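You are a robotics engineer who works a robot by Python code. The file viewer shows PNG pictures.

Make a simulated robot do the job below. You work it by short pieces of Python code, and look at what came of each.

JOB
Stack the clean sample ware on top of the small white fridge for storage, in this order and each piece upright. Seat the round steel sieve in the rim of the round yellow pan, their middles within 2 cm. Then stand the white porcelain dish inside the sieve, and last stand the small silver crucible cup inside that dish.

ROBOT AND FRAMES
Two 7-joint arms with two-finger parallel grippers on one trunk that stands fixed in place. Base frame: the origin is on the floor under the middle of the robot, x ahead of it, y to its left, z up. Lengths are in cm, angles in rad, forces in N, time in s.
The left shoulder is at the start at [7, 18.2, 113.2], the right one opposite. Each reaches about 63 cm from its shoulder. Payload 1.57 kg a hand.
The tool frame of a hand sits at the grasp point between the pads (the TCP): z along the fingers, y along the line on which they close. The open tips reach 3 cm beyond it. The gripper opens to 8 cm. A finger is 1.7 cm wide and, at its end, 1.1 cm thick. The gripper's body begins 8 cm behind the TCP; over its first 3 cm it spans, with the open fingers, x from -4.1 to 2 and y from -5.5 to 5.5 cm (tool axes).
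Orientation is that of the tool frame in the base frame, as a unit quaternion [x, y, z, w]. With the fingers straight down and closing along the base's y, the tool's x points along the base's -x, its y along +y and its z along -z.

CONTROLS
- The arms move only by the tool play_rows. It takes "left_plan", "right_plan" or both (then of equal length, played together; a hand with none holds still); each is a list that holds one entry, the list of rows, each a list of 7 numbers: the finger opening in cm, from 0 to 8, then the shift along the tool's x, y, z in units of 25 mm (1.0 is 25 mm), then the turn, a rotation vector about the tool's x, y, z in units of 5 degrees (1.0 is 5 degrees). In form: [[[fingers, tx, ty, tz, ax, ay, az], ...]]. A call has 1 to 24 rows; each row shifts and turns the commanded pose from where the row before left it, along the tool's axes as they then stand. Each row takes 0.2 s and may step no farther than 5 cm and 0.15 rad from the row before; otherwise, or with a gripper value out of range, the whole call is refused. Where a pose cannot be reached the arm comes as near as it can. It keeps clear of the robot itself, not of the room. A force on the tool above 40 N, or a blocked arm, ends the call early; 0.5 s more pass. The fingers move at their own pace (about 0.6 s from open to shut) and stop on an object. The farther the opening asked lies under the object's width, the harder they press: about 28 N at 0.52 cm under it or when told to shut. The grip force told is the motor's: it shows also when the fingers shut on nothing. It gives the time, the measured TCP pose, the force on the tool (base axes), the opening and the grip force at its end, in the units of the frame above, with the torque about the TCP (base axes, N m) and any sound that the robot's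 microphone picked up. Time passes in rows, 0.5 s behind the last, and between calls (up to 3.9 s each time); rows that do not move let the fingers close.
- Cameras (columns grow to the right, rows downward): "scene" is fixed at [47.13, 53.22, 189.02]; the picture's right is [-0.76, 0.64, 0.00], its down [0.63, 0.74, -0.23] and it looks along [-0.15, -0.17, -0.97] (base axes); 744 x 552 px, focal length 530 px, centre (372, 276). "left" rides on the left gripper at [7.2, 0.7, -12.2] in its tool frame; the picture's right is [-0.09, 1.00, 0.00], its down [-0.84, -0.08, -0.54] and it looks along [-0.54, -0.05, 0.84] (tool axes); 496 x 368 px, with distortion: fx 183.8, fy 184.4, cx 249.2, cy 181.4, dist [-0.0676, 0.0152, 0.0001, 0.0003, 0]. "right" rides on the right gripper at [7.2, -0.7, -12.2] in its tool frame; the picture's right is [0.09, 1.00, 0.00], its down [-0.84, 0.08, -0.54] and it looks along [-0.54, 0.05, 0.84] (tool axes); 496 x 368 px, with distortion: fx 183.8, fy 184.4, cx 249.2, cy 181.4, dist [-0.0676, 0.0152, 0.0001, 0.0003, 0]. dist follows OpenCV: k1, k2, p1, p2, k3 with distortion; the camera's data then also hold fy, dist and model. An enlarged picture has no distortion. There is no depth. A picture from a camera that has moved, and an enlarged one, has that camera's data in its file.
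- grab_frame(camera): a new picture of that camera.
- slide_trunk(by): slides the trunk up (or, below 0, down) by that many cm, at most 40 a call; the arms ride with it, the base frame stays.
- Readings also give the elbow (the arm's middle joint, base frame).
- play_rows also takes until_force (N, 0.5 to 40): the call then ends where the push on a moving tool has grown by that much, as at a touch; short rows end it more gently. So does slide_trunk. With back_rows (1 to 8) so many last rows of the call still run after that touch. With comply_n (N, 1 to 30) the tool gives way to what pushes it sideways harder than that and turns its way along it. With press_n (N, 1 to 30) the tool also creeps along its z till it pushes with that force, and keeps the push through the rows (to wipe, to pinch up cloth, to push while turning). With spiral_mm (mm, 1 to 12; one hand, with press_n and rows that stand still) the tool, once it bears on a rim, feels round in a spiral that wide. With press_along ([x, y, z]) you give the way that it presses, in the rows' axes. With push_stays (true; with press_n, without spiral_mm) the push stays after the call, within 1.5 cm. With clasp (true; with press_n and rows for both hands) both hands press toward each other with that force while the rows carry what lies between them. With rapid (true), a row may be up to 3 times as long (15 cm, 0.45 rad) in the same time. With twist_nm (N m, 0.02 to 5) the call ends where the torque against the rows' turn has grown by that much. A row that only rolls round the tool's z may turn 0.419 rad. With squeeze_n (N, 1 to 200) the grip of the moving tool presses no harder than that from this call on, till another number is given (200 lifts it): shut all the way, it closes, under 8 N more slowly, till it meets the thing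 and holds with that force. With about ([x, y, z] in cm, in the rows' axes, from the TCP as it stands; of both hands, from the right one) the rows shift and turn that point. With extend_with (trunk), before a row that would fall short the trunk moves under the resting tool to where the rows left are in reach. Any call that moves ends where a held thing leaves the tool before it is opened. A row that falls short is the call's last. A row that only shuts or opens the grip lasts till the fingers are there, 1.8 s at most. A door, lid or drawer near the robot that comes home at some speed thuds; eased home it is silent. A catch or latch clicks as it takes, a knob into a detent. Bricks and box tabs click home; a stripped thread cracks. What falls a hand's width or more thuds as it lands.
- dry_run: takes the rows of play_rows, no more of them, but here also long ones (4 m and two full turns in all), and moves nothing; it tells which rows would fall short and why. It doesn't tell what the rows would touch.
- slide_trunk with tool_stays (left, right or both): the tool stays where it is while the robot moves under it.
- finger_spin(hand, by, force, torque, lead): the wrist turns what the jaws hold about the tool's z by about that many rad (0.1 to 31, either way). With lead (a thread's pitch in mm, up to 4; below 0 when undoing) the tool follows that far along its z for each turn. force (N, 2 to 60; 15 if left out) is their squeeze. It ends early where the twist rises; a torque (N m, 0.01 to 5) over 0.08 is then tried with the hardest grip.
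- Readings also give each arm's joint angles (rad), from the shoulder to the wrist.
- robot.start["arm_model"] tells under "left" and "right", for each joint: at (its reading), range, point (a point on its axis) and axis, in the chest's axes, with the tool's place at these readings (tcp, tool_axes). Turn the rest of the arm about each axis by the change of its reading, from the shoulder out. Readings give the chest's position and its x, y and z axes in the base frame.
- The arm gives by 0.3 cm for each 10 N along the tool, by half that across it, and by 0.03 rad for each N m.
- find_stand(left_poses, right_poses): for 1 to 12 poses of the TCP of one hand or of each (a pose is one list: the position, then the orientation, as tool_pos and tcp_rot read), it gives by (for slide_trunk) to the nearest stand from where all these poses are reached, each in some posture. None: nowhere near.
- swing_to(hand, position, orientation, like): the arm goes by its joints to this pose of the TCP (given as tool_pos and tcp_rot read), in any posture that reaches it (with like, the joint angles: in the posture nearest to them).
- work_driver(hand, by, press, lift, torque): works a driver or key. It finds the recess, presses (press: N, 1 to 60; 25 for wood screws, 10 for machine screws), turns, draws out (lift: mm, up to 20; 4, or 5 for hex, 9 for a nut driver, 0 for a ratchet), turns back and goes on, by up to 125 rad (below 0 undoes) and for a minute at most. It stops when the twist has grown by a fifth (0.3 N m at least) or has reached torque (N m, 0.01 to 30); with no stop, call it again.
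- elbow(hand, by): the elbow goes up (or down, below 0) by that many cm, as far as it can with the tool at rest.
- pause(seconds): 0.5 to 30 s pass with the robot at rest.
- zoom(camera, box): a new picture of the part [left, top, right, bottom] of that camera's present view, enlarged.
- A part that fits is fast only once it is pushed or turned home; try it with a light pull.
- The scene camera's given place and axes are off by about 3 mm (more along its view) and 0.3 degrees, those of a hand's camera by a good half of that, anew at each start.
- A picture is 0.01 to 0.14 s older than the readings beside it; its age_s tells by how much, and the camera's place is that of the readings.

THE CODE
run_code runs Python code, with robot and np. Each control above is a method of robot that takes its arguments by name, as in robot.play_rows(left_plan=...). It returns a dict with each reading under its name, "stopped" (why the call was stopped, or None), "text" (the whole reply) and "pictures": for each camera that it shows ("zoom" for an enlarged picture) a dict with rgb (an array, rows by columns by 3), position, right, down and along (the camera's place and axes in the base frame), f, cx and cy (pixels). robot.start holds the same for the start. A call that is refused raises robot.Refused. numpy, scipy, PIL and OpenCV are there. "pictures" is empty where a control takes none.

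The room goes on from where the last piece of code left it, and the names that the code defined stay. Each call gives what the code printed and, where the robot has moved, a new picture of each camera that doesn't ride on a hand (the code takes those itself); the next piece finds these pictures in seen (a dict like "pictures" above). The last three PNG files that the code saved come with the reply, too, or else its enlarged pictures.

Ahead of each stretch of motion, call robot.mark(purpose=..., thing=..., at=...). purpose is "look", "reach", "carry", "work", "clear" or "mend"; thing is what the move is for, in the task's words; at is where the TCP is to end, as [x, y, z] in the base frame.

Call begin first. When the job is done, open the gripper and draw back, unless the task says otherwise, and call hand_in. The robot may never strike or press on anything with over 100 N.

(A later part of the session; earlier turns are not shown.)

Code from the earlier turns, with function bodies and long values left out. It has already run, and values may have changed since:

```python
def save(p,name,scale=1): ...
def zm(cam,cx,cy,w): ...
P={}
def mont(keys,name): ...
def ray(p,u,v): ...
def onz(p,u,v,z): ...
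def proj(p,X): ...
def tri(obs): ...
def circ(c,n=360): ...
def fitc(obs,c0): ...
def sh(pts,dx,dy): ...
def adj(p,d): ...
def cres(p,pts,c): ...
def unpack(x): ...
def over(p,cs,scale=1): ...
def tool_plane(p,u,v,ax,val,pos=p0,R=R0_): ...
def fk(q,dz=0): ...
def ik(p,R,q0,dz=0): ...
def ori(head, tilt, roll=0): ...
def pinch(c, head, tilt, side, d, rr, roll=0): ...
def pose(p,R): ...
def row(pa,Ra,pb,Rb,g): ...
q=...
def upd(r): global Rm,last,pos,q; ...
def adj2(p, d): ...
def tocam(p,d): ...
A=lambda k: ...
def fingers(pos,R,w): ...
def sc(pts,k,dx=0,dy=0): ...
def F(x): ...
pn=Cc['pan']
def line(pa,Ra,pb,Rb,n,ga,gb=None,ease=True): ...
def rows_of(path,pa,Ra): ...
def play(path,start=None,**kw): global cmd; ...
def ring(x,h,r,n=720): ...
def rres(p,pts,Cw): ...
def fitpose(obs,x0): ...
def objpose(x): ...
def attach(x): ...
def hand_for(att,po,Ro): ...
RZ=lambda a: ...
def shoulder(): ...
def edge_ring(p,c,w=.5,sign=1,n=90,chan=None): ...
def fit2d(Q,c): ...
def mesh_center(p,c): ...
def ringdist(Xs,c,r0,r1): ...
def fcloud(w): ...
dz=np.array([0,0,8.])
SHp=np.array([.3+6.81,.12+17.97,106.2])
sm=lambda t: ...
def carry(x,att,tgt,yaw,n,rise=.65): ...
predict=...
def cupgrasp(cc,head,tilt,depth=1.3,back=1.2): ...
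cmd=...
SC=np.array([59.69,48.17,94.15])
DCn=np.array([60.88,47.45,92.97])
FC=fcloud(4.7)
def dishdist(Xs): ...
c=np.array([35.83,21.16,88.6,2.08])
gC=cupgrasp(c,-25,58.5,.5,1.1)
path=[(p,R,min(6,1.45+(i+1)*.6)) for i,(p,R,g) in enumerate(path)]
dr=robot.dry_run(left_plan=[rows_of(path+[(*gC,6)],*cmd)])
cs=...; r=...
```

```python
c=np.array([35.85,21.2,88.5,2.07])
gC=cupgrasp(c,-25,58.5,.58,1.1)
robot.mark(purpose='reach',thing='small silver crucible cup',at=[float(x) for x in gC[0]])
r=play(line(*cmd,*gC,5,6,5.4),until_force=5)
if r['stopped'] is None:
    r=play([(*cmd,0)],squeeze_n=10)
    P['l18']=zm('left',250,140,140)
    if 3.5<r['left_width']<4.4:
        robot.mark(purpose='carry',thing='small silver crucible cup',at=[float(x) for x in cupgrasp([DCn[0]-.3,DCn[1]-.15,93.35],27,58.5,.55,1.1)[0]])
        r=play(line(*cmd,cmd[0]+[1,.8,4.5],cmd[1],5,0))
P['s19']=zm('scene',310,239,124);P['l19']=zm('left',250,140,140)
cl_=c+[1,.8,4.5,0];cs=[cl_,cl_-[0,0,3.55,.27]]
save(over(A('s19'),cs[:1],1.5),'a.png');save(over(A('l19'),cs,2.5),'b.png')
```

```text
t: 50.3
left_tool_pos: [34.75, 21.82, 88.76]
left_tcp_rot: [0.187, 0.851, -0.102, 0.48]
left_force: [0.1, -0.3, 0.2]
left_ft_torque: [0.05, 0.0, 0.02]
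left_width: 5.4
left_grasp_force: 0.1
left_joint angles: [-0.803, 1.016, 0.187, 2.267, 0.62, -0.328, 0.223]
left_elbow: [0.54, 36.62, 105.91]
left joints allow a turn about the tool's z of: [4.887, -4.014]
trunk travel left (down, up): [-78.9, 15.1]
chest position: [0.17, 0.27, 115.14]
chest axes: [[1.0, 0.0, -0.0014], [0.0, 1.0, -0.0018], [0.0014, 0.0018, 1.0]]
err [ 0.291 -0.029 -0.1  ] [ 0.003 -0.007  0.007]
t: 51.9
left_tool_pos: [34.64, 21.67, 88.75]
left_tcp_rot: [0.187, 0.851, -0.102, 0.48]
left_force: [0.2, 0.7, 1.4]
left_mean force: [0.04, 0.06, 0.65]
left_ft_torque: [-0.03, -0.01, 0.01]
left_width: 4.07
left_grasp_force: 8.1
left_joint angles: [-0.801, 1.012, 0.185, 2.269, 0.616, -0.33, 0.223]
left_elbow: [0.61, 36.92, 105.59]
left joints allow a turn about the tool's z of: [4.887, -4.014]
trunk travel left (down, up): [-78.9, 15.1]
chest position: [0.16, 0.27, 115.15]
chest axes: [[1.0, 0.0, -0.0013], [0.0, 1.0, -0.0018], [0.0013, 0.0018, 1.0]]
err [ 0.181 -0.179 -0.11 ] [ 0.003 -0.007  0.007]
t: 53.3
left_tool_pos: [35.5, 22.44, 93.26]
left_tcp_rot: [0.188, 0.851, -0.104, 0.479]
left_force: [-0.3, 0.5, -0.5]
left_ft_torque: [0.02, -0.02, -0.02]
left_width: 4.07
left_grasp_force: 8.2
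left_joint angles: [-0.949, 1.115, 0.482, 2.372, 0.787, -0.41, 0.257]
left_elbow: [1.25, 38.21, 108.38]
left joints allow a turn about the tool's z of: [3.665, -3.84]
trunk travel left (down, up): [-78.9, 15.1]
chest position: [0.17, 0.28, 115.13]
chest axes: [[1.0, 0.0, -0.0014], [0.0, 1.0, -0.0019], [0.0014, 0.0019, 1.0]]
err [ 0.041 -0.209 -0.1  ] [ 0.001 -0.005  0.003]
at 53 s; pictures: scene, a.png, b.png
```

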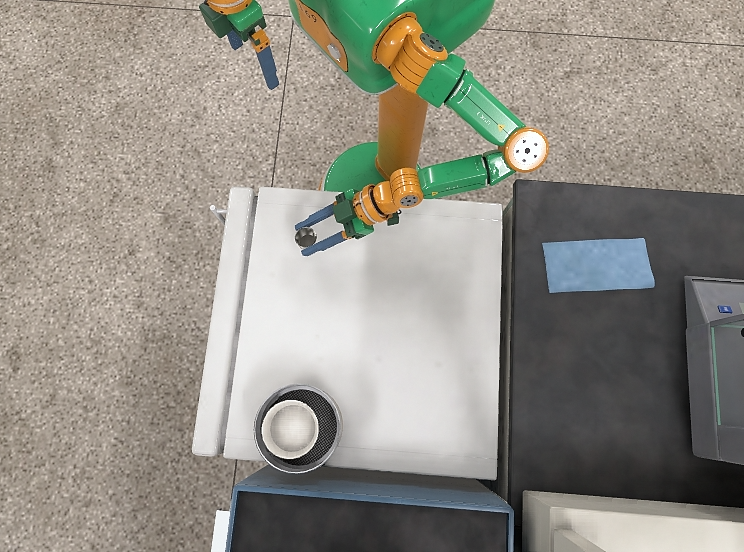

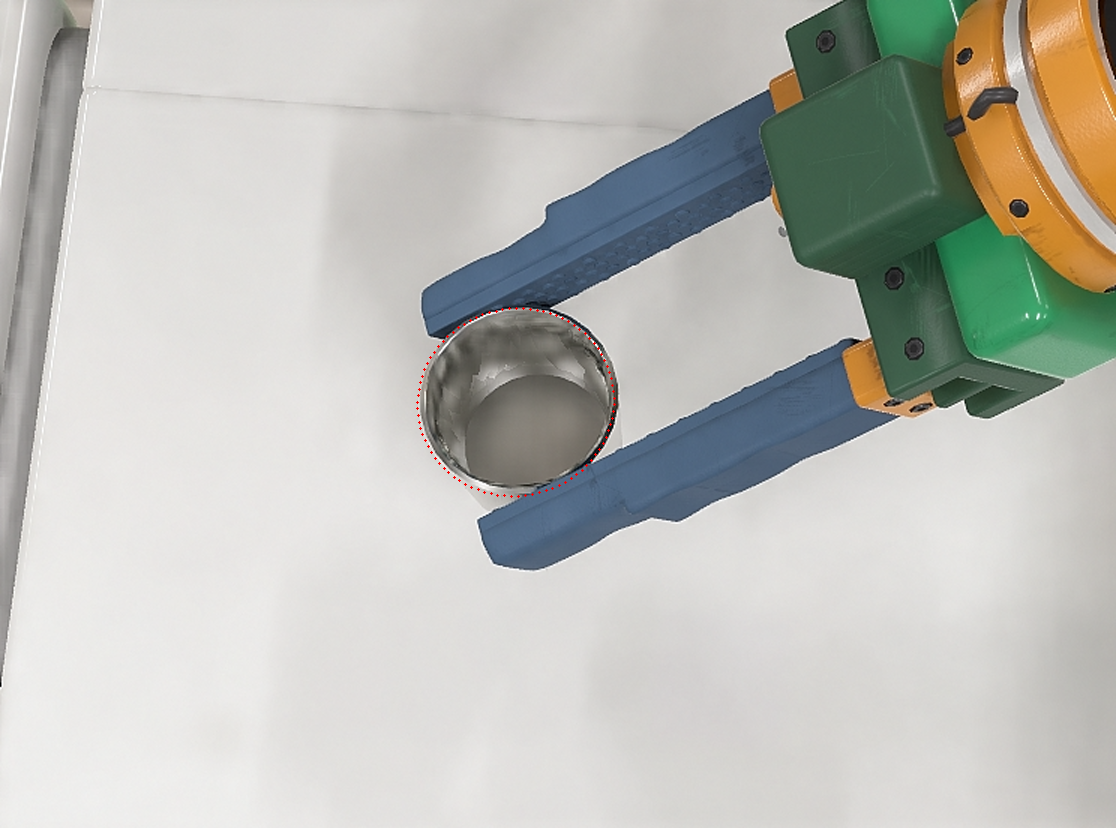

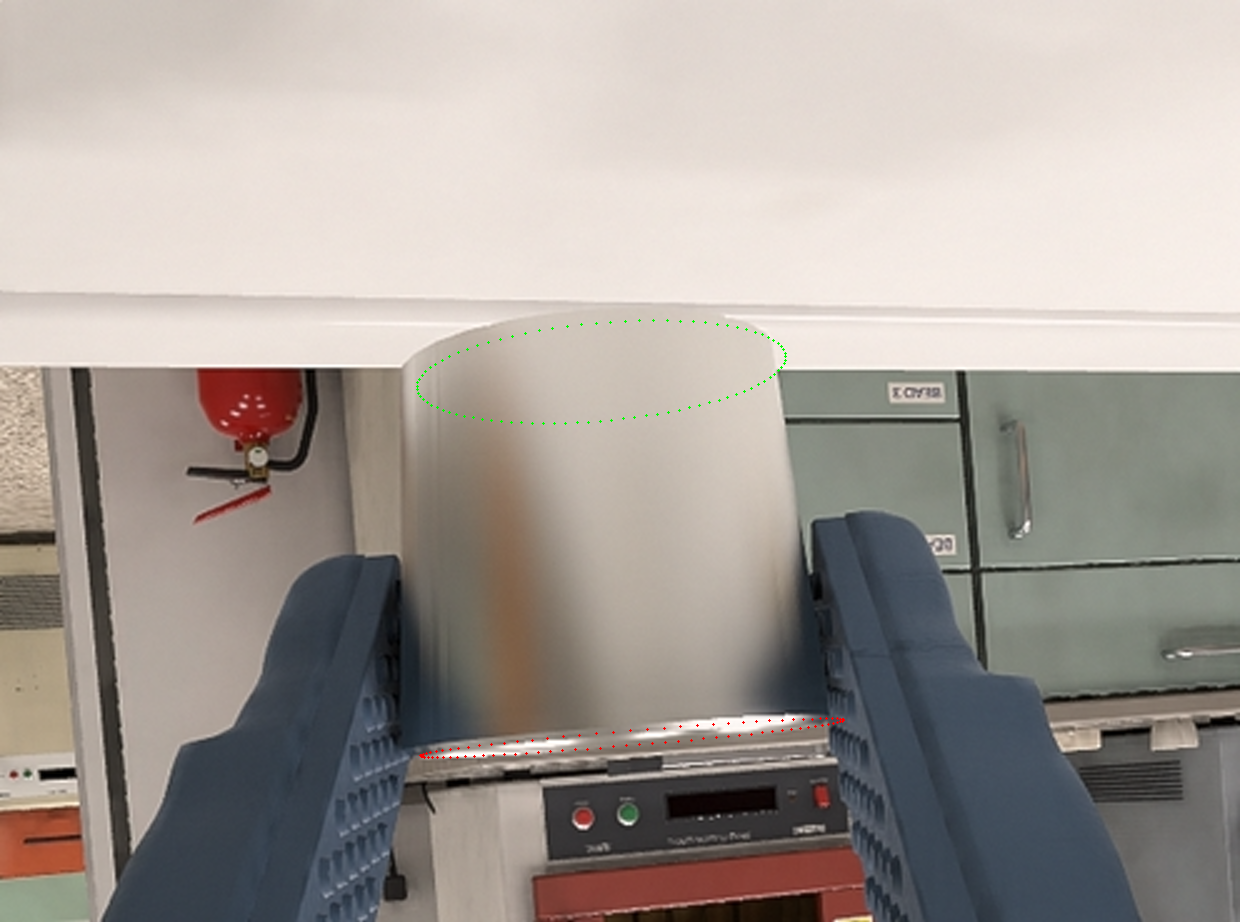

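```python
xc=np.array([36.73,21.9,93.0,0,0]);att=attach(xc);best=None
for yaw in range(44,60,2):
    p,R=hand_for(att,np.array([0,0,93.3]),RZ(yaw));Xs=FC@R.T+p;w=p-21*R[:,2]
    for ox in np.arange(-1.2,.3,.1):
        for oy in np.arange(-.8,.4,.1):
            off=np.array([DCn[0]+ox,DCn[1]+oy,0]);reach=np.linalg.norm((w+off-SHp)[:2])
            if reach>41.6: continue
            a,b=ringdist(Xs+off,SC,7.15,7.5),dishdist(Xs+off)
            if best is None or min(a,b)>best[0]: best=(min(a,b),a,b,yaw,ox,oy,reach,w[2])
print(np.array(best));YAW=best[3];CT=np.array([DCn[0]+best[4],DCn[1]+best[5],93.3])
cmd=(pos.copy(),Rm.copy())
path=carry(xc,att,CT+[-.1,-.05,7.5],YAW,20)
dr=robot.dry_run(left_plan=[rows_of(path,*cmd)]);print(dr['text'])
if 'every row' in dr['text']:
    robot.mark(purpose='carry',thing='small silver crucible cup',at=[float(x) for x in hand_for(att,CT,RZ(YAW))[0]])
    r=play(path);x20=predict();print(x20,CT)
    P['s20']=zm('scene',298,425,140);P['l20']=robot.grab_frame(camera='left')['pictures']['left']
    cs=[ring(x20,0,2.07,60),[*DCn,4.98]]
    save(over(A('s20'),cs,1.5),'a.png');save(over(A('l20'),cs,2.5),'b.png')
```

```text
[  0.267   0.761   0.267  52.     -0.4    -0.1    41.584 104.467]
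every row is in reach
t: 58.7
left_tool_pos: [59.2, 46.71, 101.1]
left_tcp_rot: [-0.203, 0.848, 0.119, 0.474]
left_force: [-0.7, -0.5, -0.3]
left_ft_torque: [-0.02, -0.01, 0.0]
left_width: 4.08
left_grasp_force: 8.1
left_joint angles: [1.176, 0.674, -0.475, 0.648, 0.469, -0.756, 0.26]
left_elbow: [23.89, 31.03, 110.31]
left joints allow a turn about the tool's z of: [3.491, -3.491]
trunk travel left (down, up): [-78.9, 15.1]
chest position: [0.35, 0.18, 115.14]
chest axes: [[1.0, 0.0, -0.0029], [0.0, 1.0, -0.0022], [0.0029, 0.0022, 1.0]]
err [0.003 0.047 0.04 ] [0.004 0.006 0.001]
[ 60.381  47.349 100.836   0.004   0.006] [60.48 47.35 93.3 ]
at 59 s; pictures: scene, a.png, b.png
```

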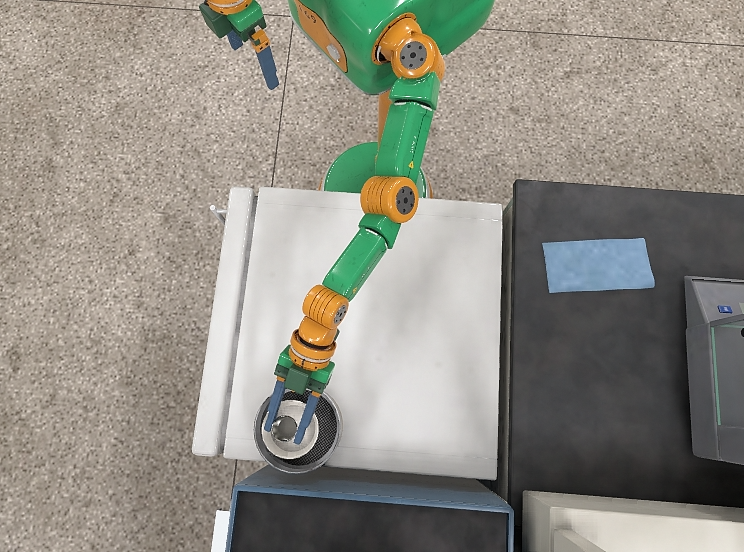

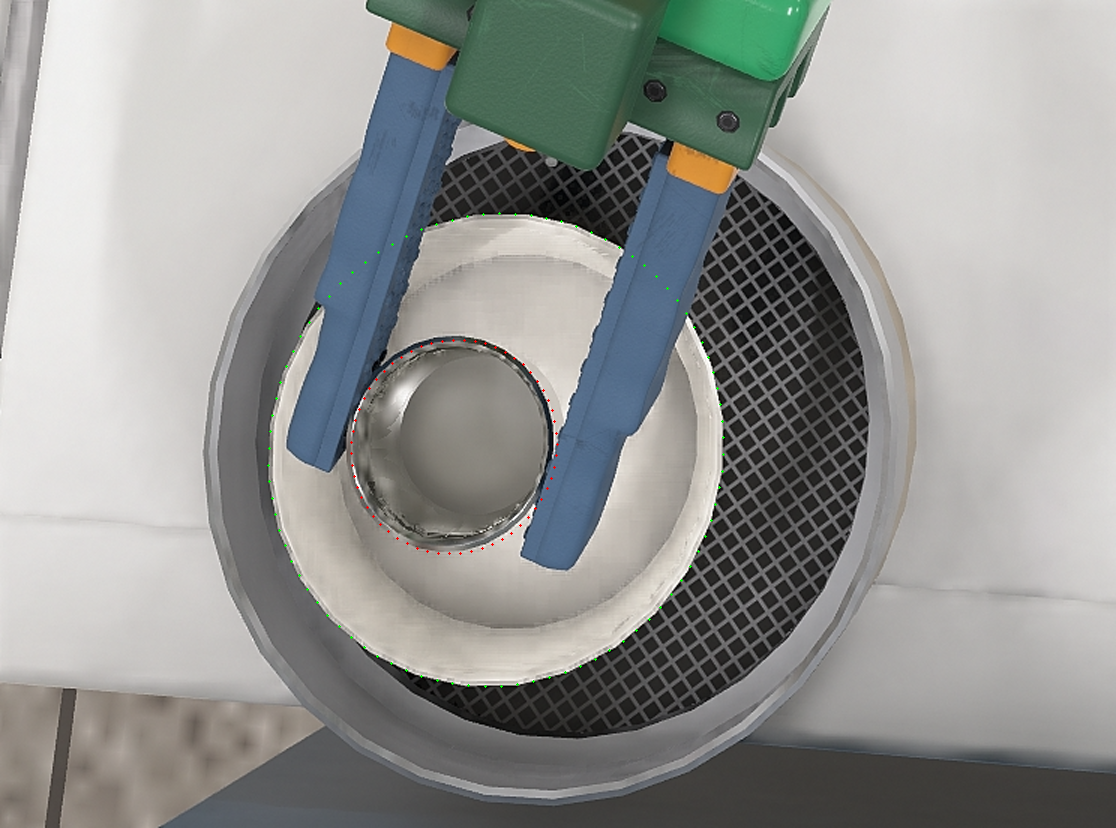

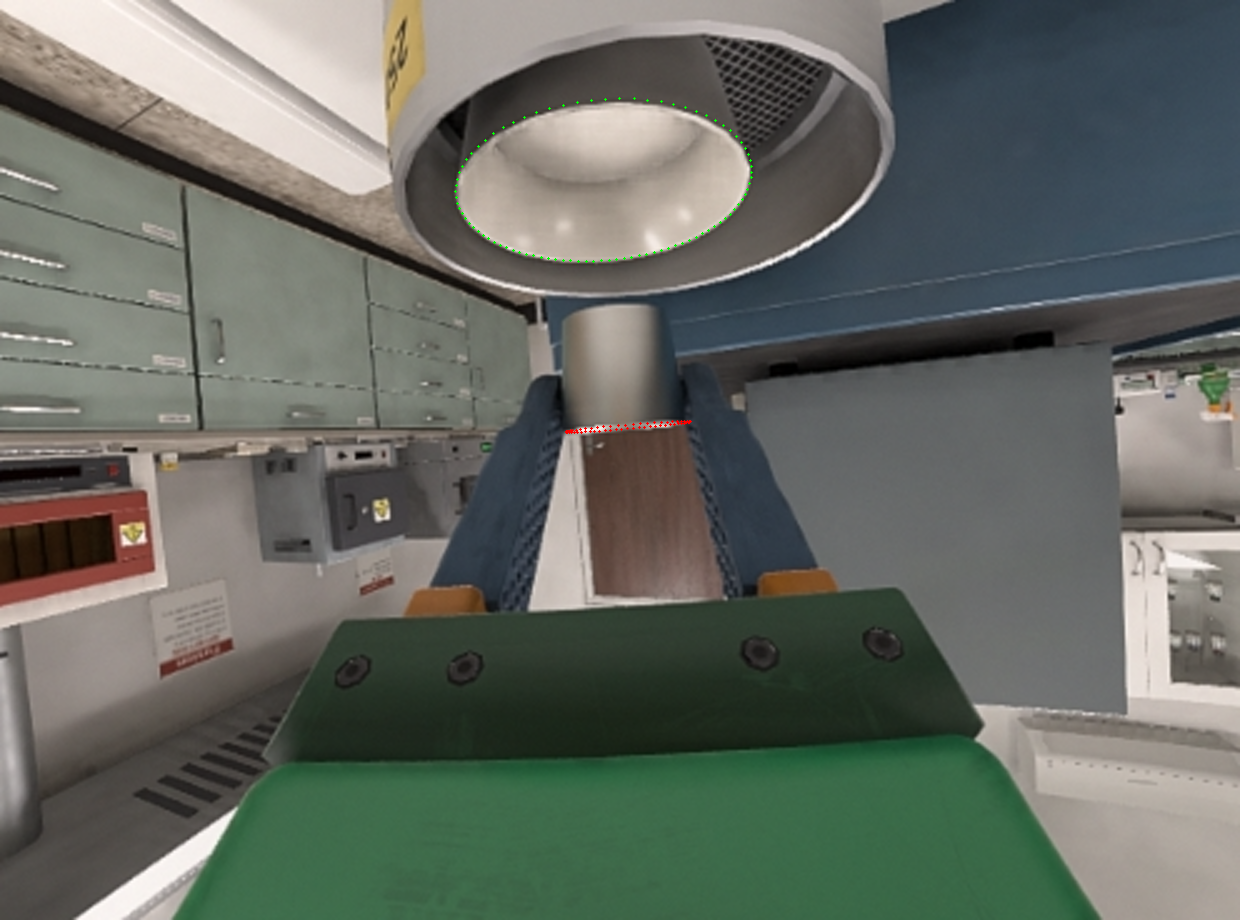

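```python
upd(robot.slide_trunk(by=-6));cmd=(pos.copy(),Rm.copy())
x21=predict();CT2=np.array([60.72,47.47,93.3])
pA=cmd[0]+np.r_[(CT2-x21[:3])[:2],93.65-x21[2]]
path=line(*cmd,pA,cmd[1],3,0,ease=False)
dr=robot.dry_run(left_plan=[rows_of(path+[(pA-[0,0,.5],cmd[1],0)],*cmd)]);print(dr['text'],np.linalg.norm(pA-[0,0,.4]-21*Rm[:,2]-shoulder()))
if 'every row' in dr['text']:
    r=play(path,until_force=3)
x21=predict();print(x21)
Xs=FC@Rm.T+pos-[0,0,x21[2]-93.3];print(ringdist(Xs,SC,7.15,7.5),dishdist(Xs))
P['s21']=zm('scene',298,425,140)
save(over(A('s21'),[ring(x21,0,2.07,60),[*DCn,4.98]],1.5),'a.png')
```

```text
t: 60.0
left_tool_pos: [59.16, 46.71, 95.18]
left_tcp_rot: [-0.203, 0.848, 0.118, 0.475]
left_force: [0.6, 0.1, 0.0]
left_ft_torque: [0.01, 0.03, 0.02]
left_width: 4.08
left_grasp_force: 8.2
left_joint angles: [1.182, 0.674, -0.48, 0.642, 0.473, -0.754, 0.257]
left_elbow: [24.16, 30.9, 104.35]
trunk travel left (down, up): [-72.9, 21.1]
chest position: [0.24, 0.24, 109.17]
chest axes: [[1.0, 0.0, -0.0027], [0.0, 1.0, -0.0023], [0.0027, 0.0023, 1.0]]
every row is in reach 42.129004626651934
t: 61.0
left_tool_pos: [59.56, 46.8, 93.81]
left_tcp_rot: [-0.202, 0.848, 0.118, 0.475]
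left_force: [0.3, -0.6, -1.2]
left_ft_torque: [0.03, 0.0, -0.03]
left_width: 4.08
left_grasp_force: 7.8
left_joint angles: [1.206, 0.635, -0.482, 0.522, 0.48, -0.67, 0.216]
left_elbow: [24.74, 30.2, 103.92]
left joints allow a turn about the tool's z of: [3.491, -3.142]
trunk travel left (down, up): [-72.9, 21.1]
chest position: [0.27, 0.22, 109.17]
chest axes: [[1.0, 0.0, -0.0031], [0.0, 1.0, -0.0021], [0.0031, 0.0021, 1.0]]
err [ 0.022 -0.033 -0.102] [ 0.001  0.    -0.002]
[60.743 47.435 93.548  0.004  0.004]
0.8524043226113351 0.35552907614132645
at 61 s; pictures: scene, a.png
```

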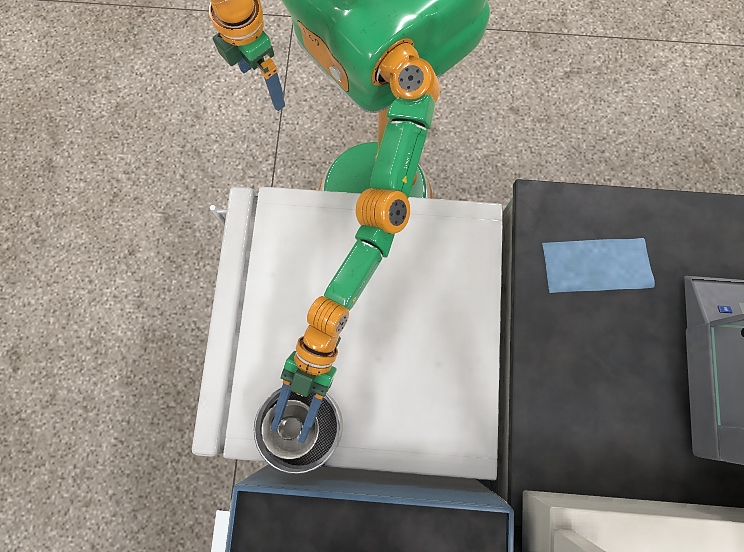

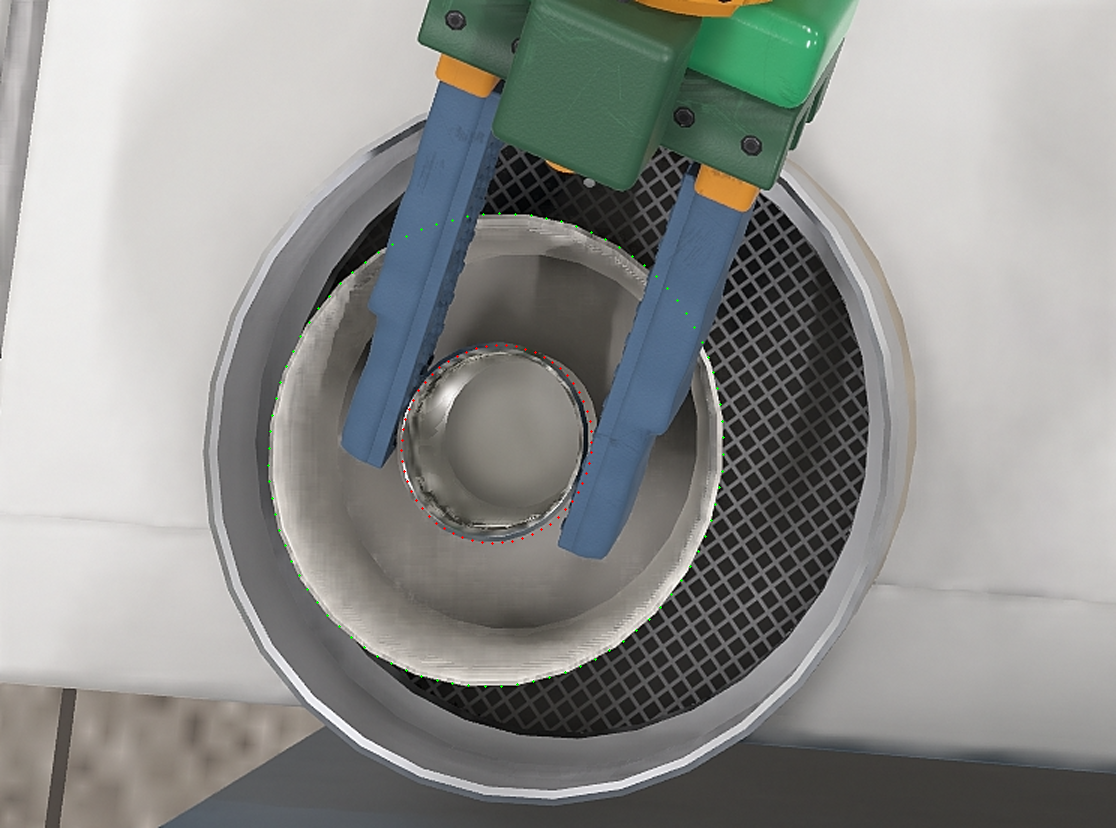

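```python
pB=cmd[0]-[0,0,.35]
r=play(line(*cmd,pB,cmd[1],3,0,ease=False)+[(pB,cmd[1],0)]*3,until_force=2.5)
print(predict())
```

```text
t: 62.3
left_tool_pos: [59.53, 46.88, 93.79]
left_tcp_rot: [-0.203, 0.848, 0.118, 0.475]
left_force: [0.4, 0.5, -0.6]
left_ft_torque: [0.02, 0.02, 0.02]
left_width: 4.08
left_grasp_force: 7.9
left_joint angles: [1.199, 0.637, -0.48, 0.527, 0.48, -0.67, 0.218]
left_elbow: [24.71, 30.53, 104.01]
left joints allow a turn about the tool's z of: [3.491, -3.142]
trunk travel left (down, up): [-72.8, 21.2]
chest position: [0.25, 0.21, 109.17]
chest axes: [[1.0, 0.0, -0.0028], [0.0, 1.0, -0.002], [0.0028, 0.002, 1.0]]
stopped in row 4 (left hand): the force on the tool changed by as much as was asked; the commanded pose now lies on the row's line, as far along as the tool got
err [-0.008  0.047  0.228] [ 0. -0.  0.]
[60.712 47.517 93.528  0.003  0.003]
at 62 s; pictures: scene
```

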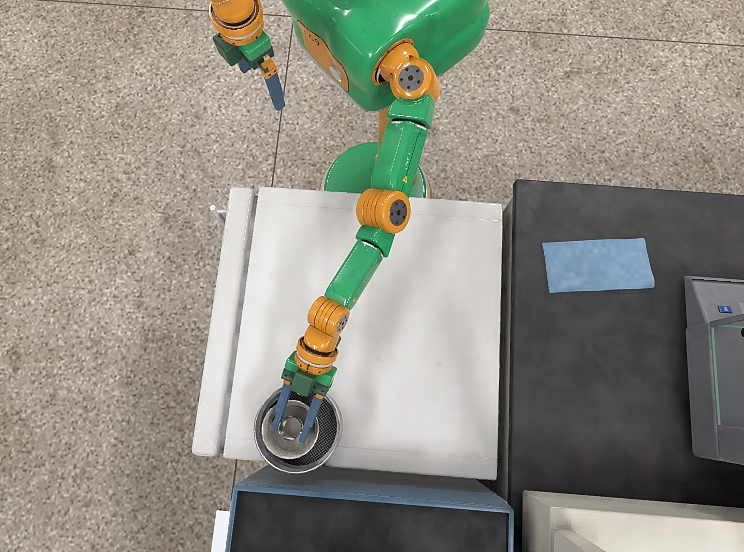

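```python
p_=cmd[0].copy();R_=cmd[1].copy();h=np.r_[R_[:2,2]/np.linalg.norm(R_[:2,2]),0];up=np.array([0,0,1.])
way=[(0,.5,4.8),(0,1.5,4.8),(.2,3,4.8),(.9,4.8,5.2),(2.5,6.6,6),(5,8.2,7),(8,9.4,8),(11,10.2,8),(13.2,10.7,8),(14,11,8)]
path=[(p_-b*h+z*up,R_,g) for b,z,g in way]
robot.mark(purpose='clear',thing='small silver crucible cup',at=[float(x) for x in path[-1][0]])
r=play([(p_,R_,4.8)])
if r['left_width']>4.6 and r['left_grasp_force']<2 and np.linalg.norm(r['left_force'])<4:
    r=play(path)
P['s22']=zm('scene',298,425,140);P['l22']=robot.grab_frame(camera='left')['pictures']['left']
u,v=proj(P['l22'],[SC[0],SC[1],90.5])[0];P['l22z']=zm('left',u,max(v,68),180)
cs=[[60.7,47.45,93.45,2.07],[*DCn,4.98],[*SC,7.48]]
save(over(A('s22'),cs,1.5),'a.png');save(over(A('l22z'),cs+[[pn[0],pn[1],84.95,7.48]],2.5),'b.png')
print(mesh_center(A('s22'),[59.7,48.1,90.05,6.7]))
```

```text
t: 62.6
left_tool_pos: [59.57, 46.86, 93.76]
left_tcp_rot: [-0.202, 0.849, 0.117, 0.475]
left_force: [0.1, 0.0, -0.6]
left_mean force: [0.1, -0.03, -0.57]
left_ft_torque: [-0.03, -0.03, -0.02]
left_width: 4.75
left_grasp_force: 0.0
left_joint angles: [1.206, 0.634, -0.482, 0.515, 0.482, -0.668, 0.215]
left_elbow: [24.6, 30.15, 104.25]
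left joints allow a turn about the tool's z of: [3.491, -3.142]
trunk travel left (down, up): [-72.8, 21.2]
chest position: [0.25, 0.21, 109.17]
chest axes: [[1.0, -0.0001, -0.0029], [0.0, 1.0, -0.002], [0.0029, 0.002, 1.0]]
err [ 0.04 -0.02 -0.03] [-0.001  0.001 -0.003]
t: 65.7
left_tool_pos: [47.04, 40.49, 104.79]
left_tcp_rot: [-0.203, 0.849, 0.119, 0.474]
left_force: [0.0, 0.7, -0.5]
left_ft_torque: [0.0, -0.01, 0.01]
left_width: 7.96
left_grasp_force: 0.1
left_joint angles: [0.812, 1.136, -0.262, 1.883, 0.639, -1.503, 0.716]
left_elbow: [15.66, 37.79, 103.69]
left joints allow a turn about the tool's z of: [3.84, -4.014]
trunk travel left (down, up): [-72.8, 21.2]
chest position: [0.19, 0.21, 109.13]
chest axes: [[1.0, 0.0, -0.0023], [0.0, 1.0, -0.0021], [0.0023, 0.0021, 1.0]]
err [-0.062  0.056  0.   ] [0.001 0.003 0.001]
((array([59.673, 48.144,  6.614]), np.float64(0.010039166769869823)), 62)
at 66 s; pictures: scene, a.png, b.png
```

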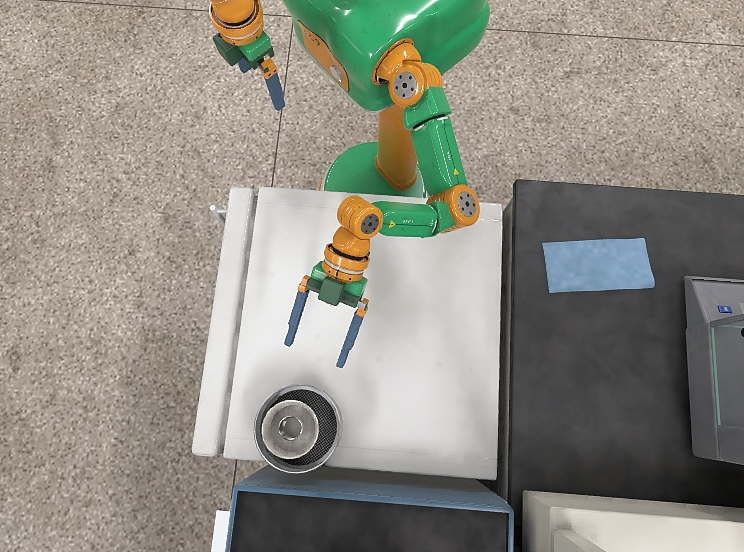

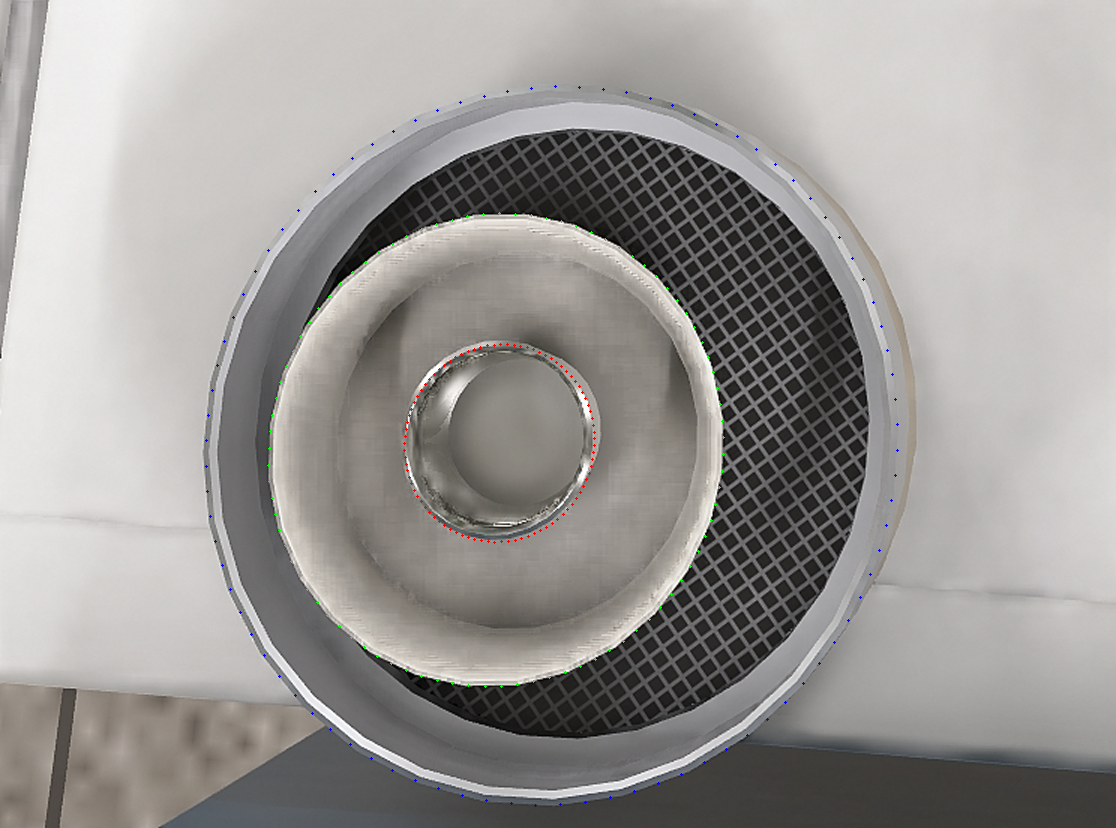

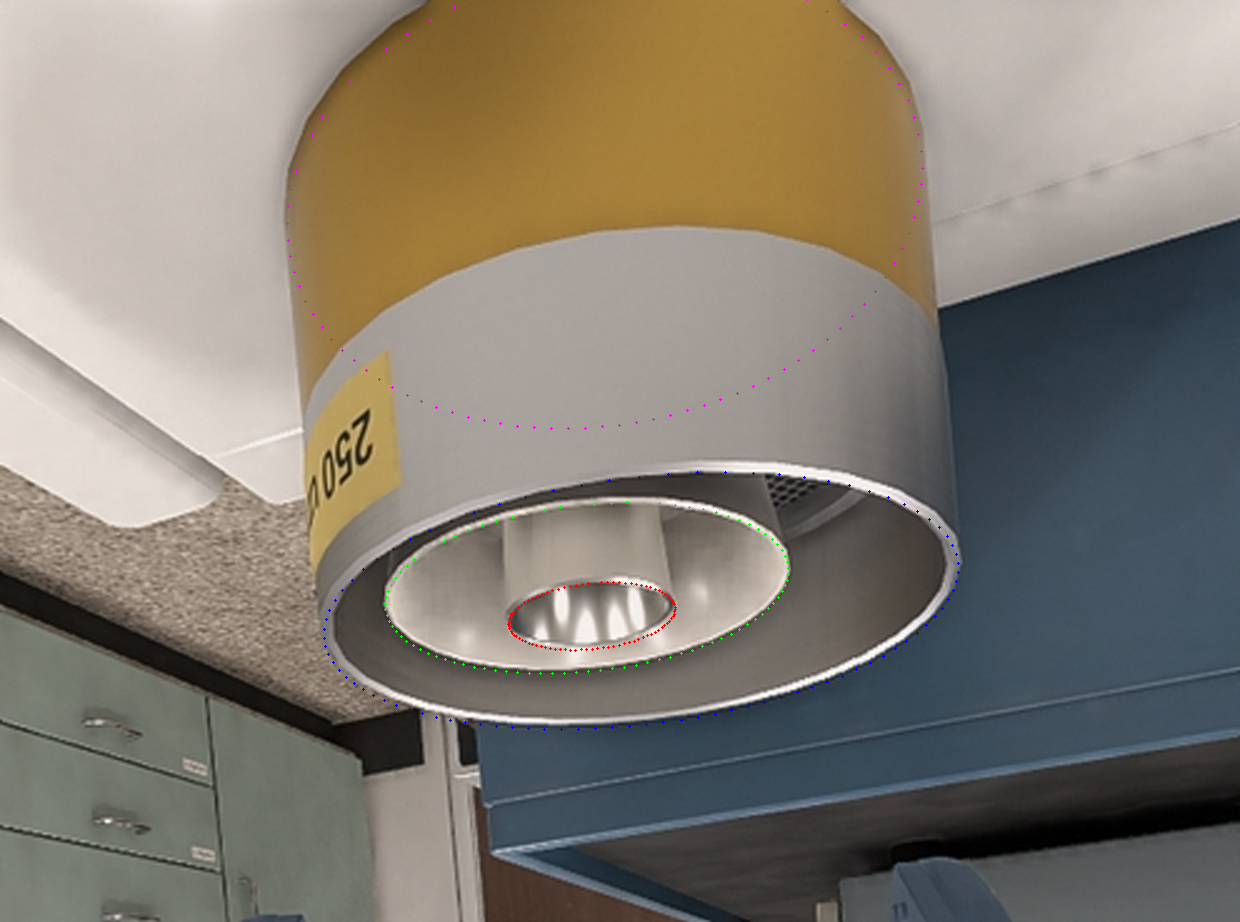

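Request:
hand_in()

```text
Handed in.
```

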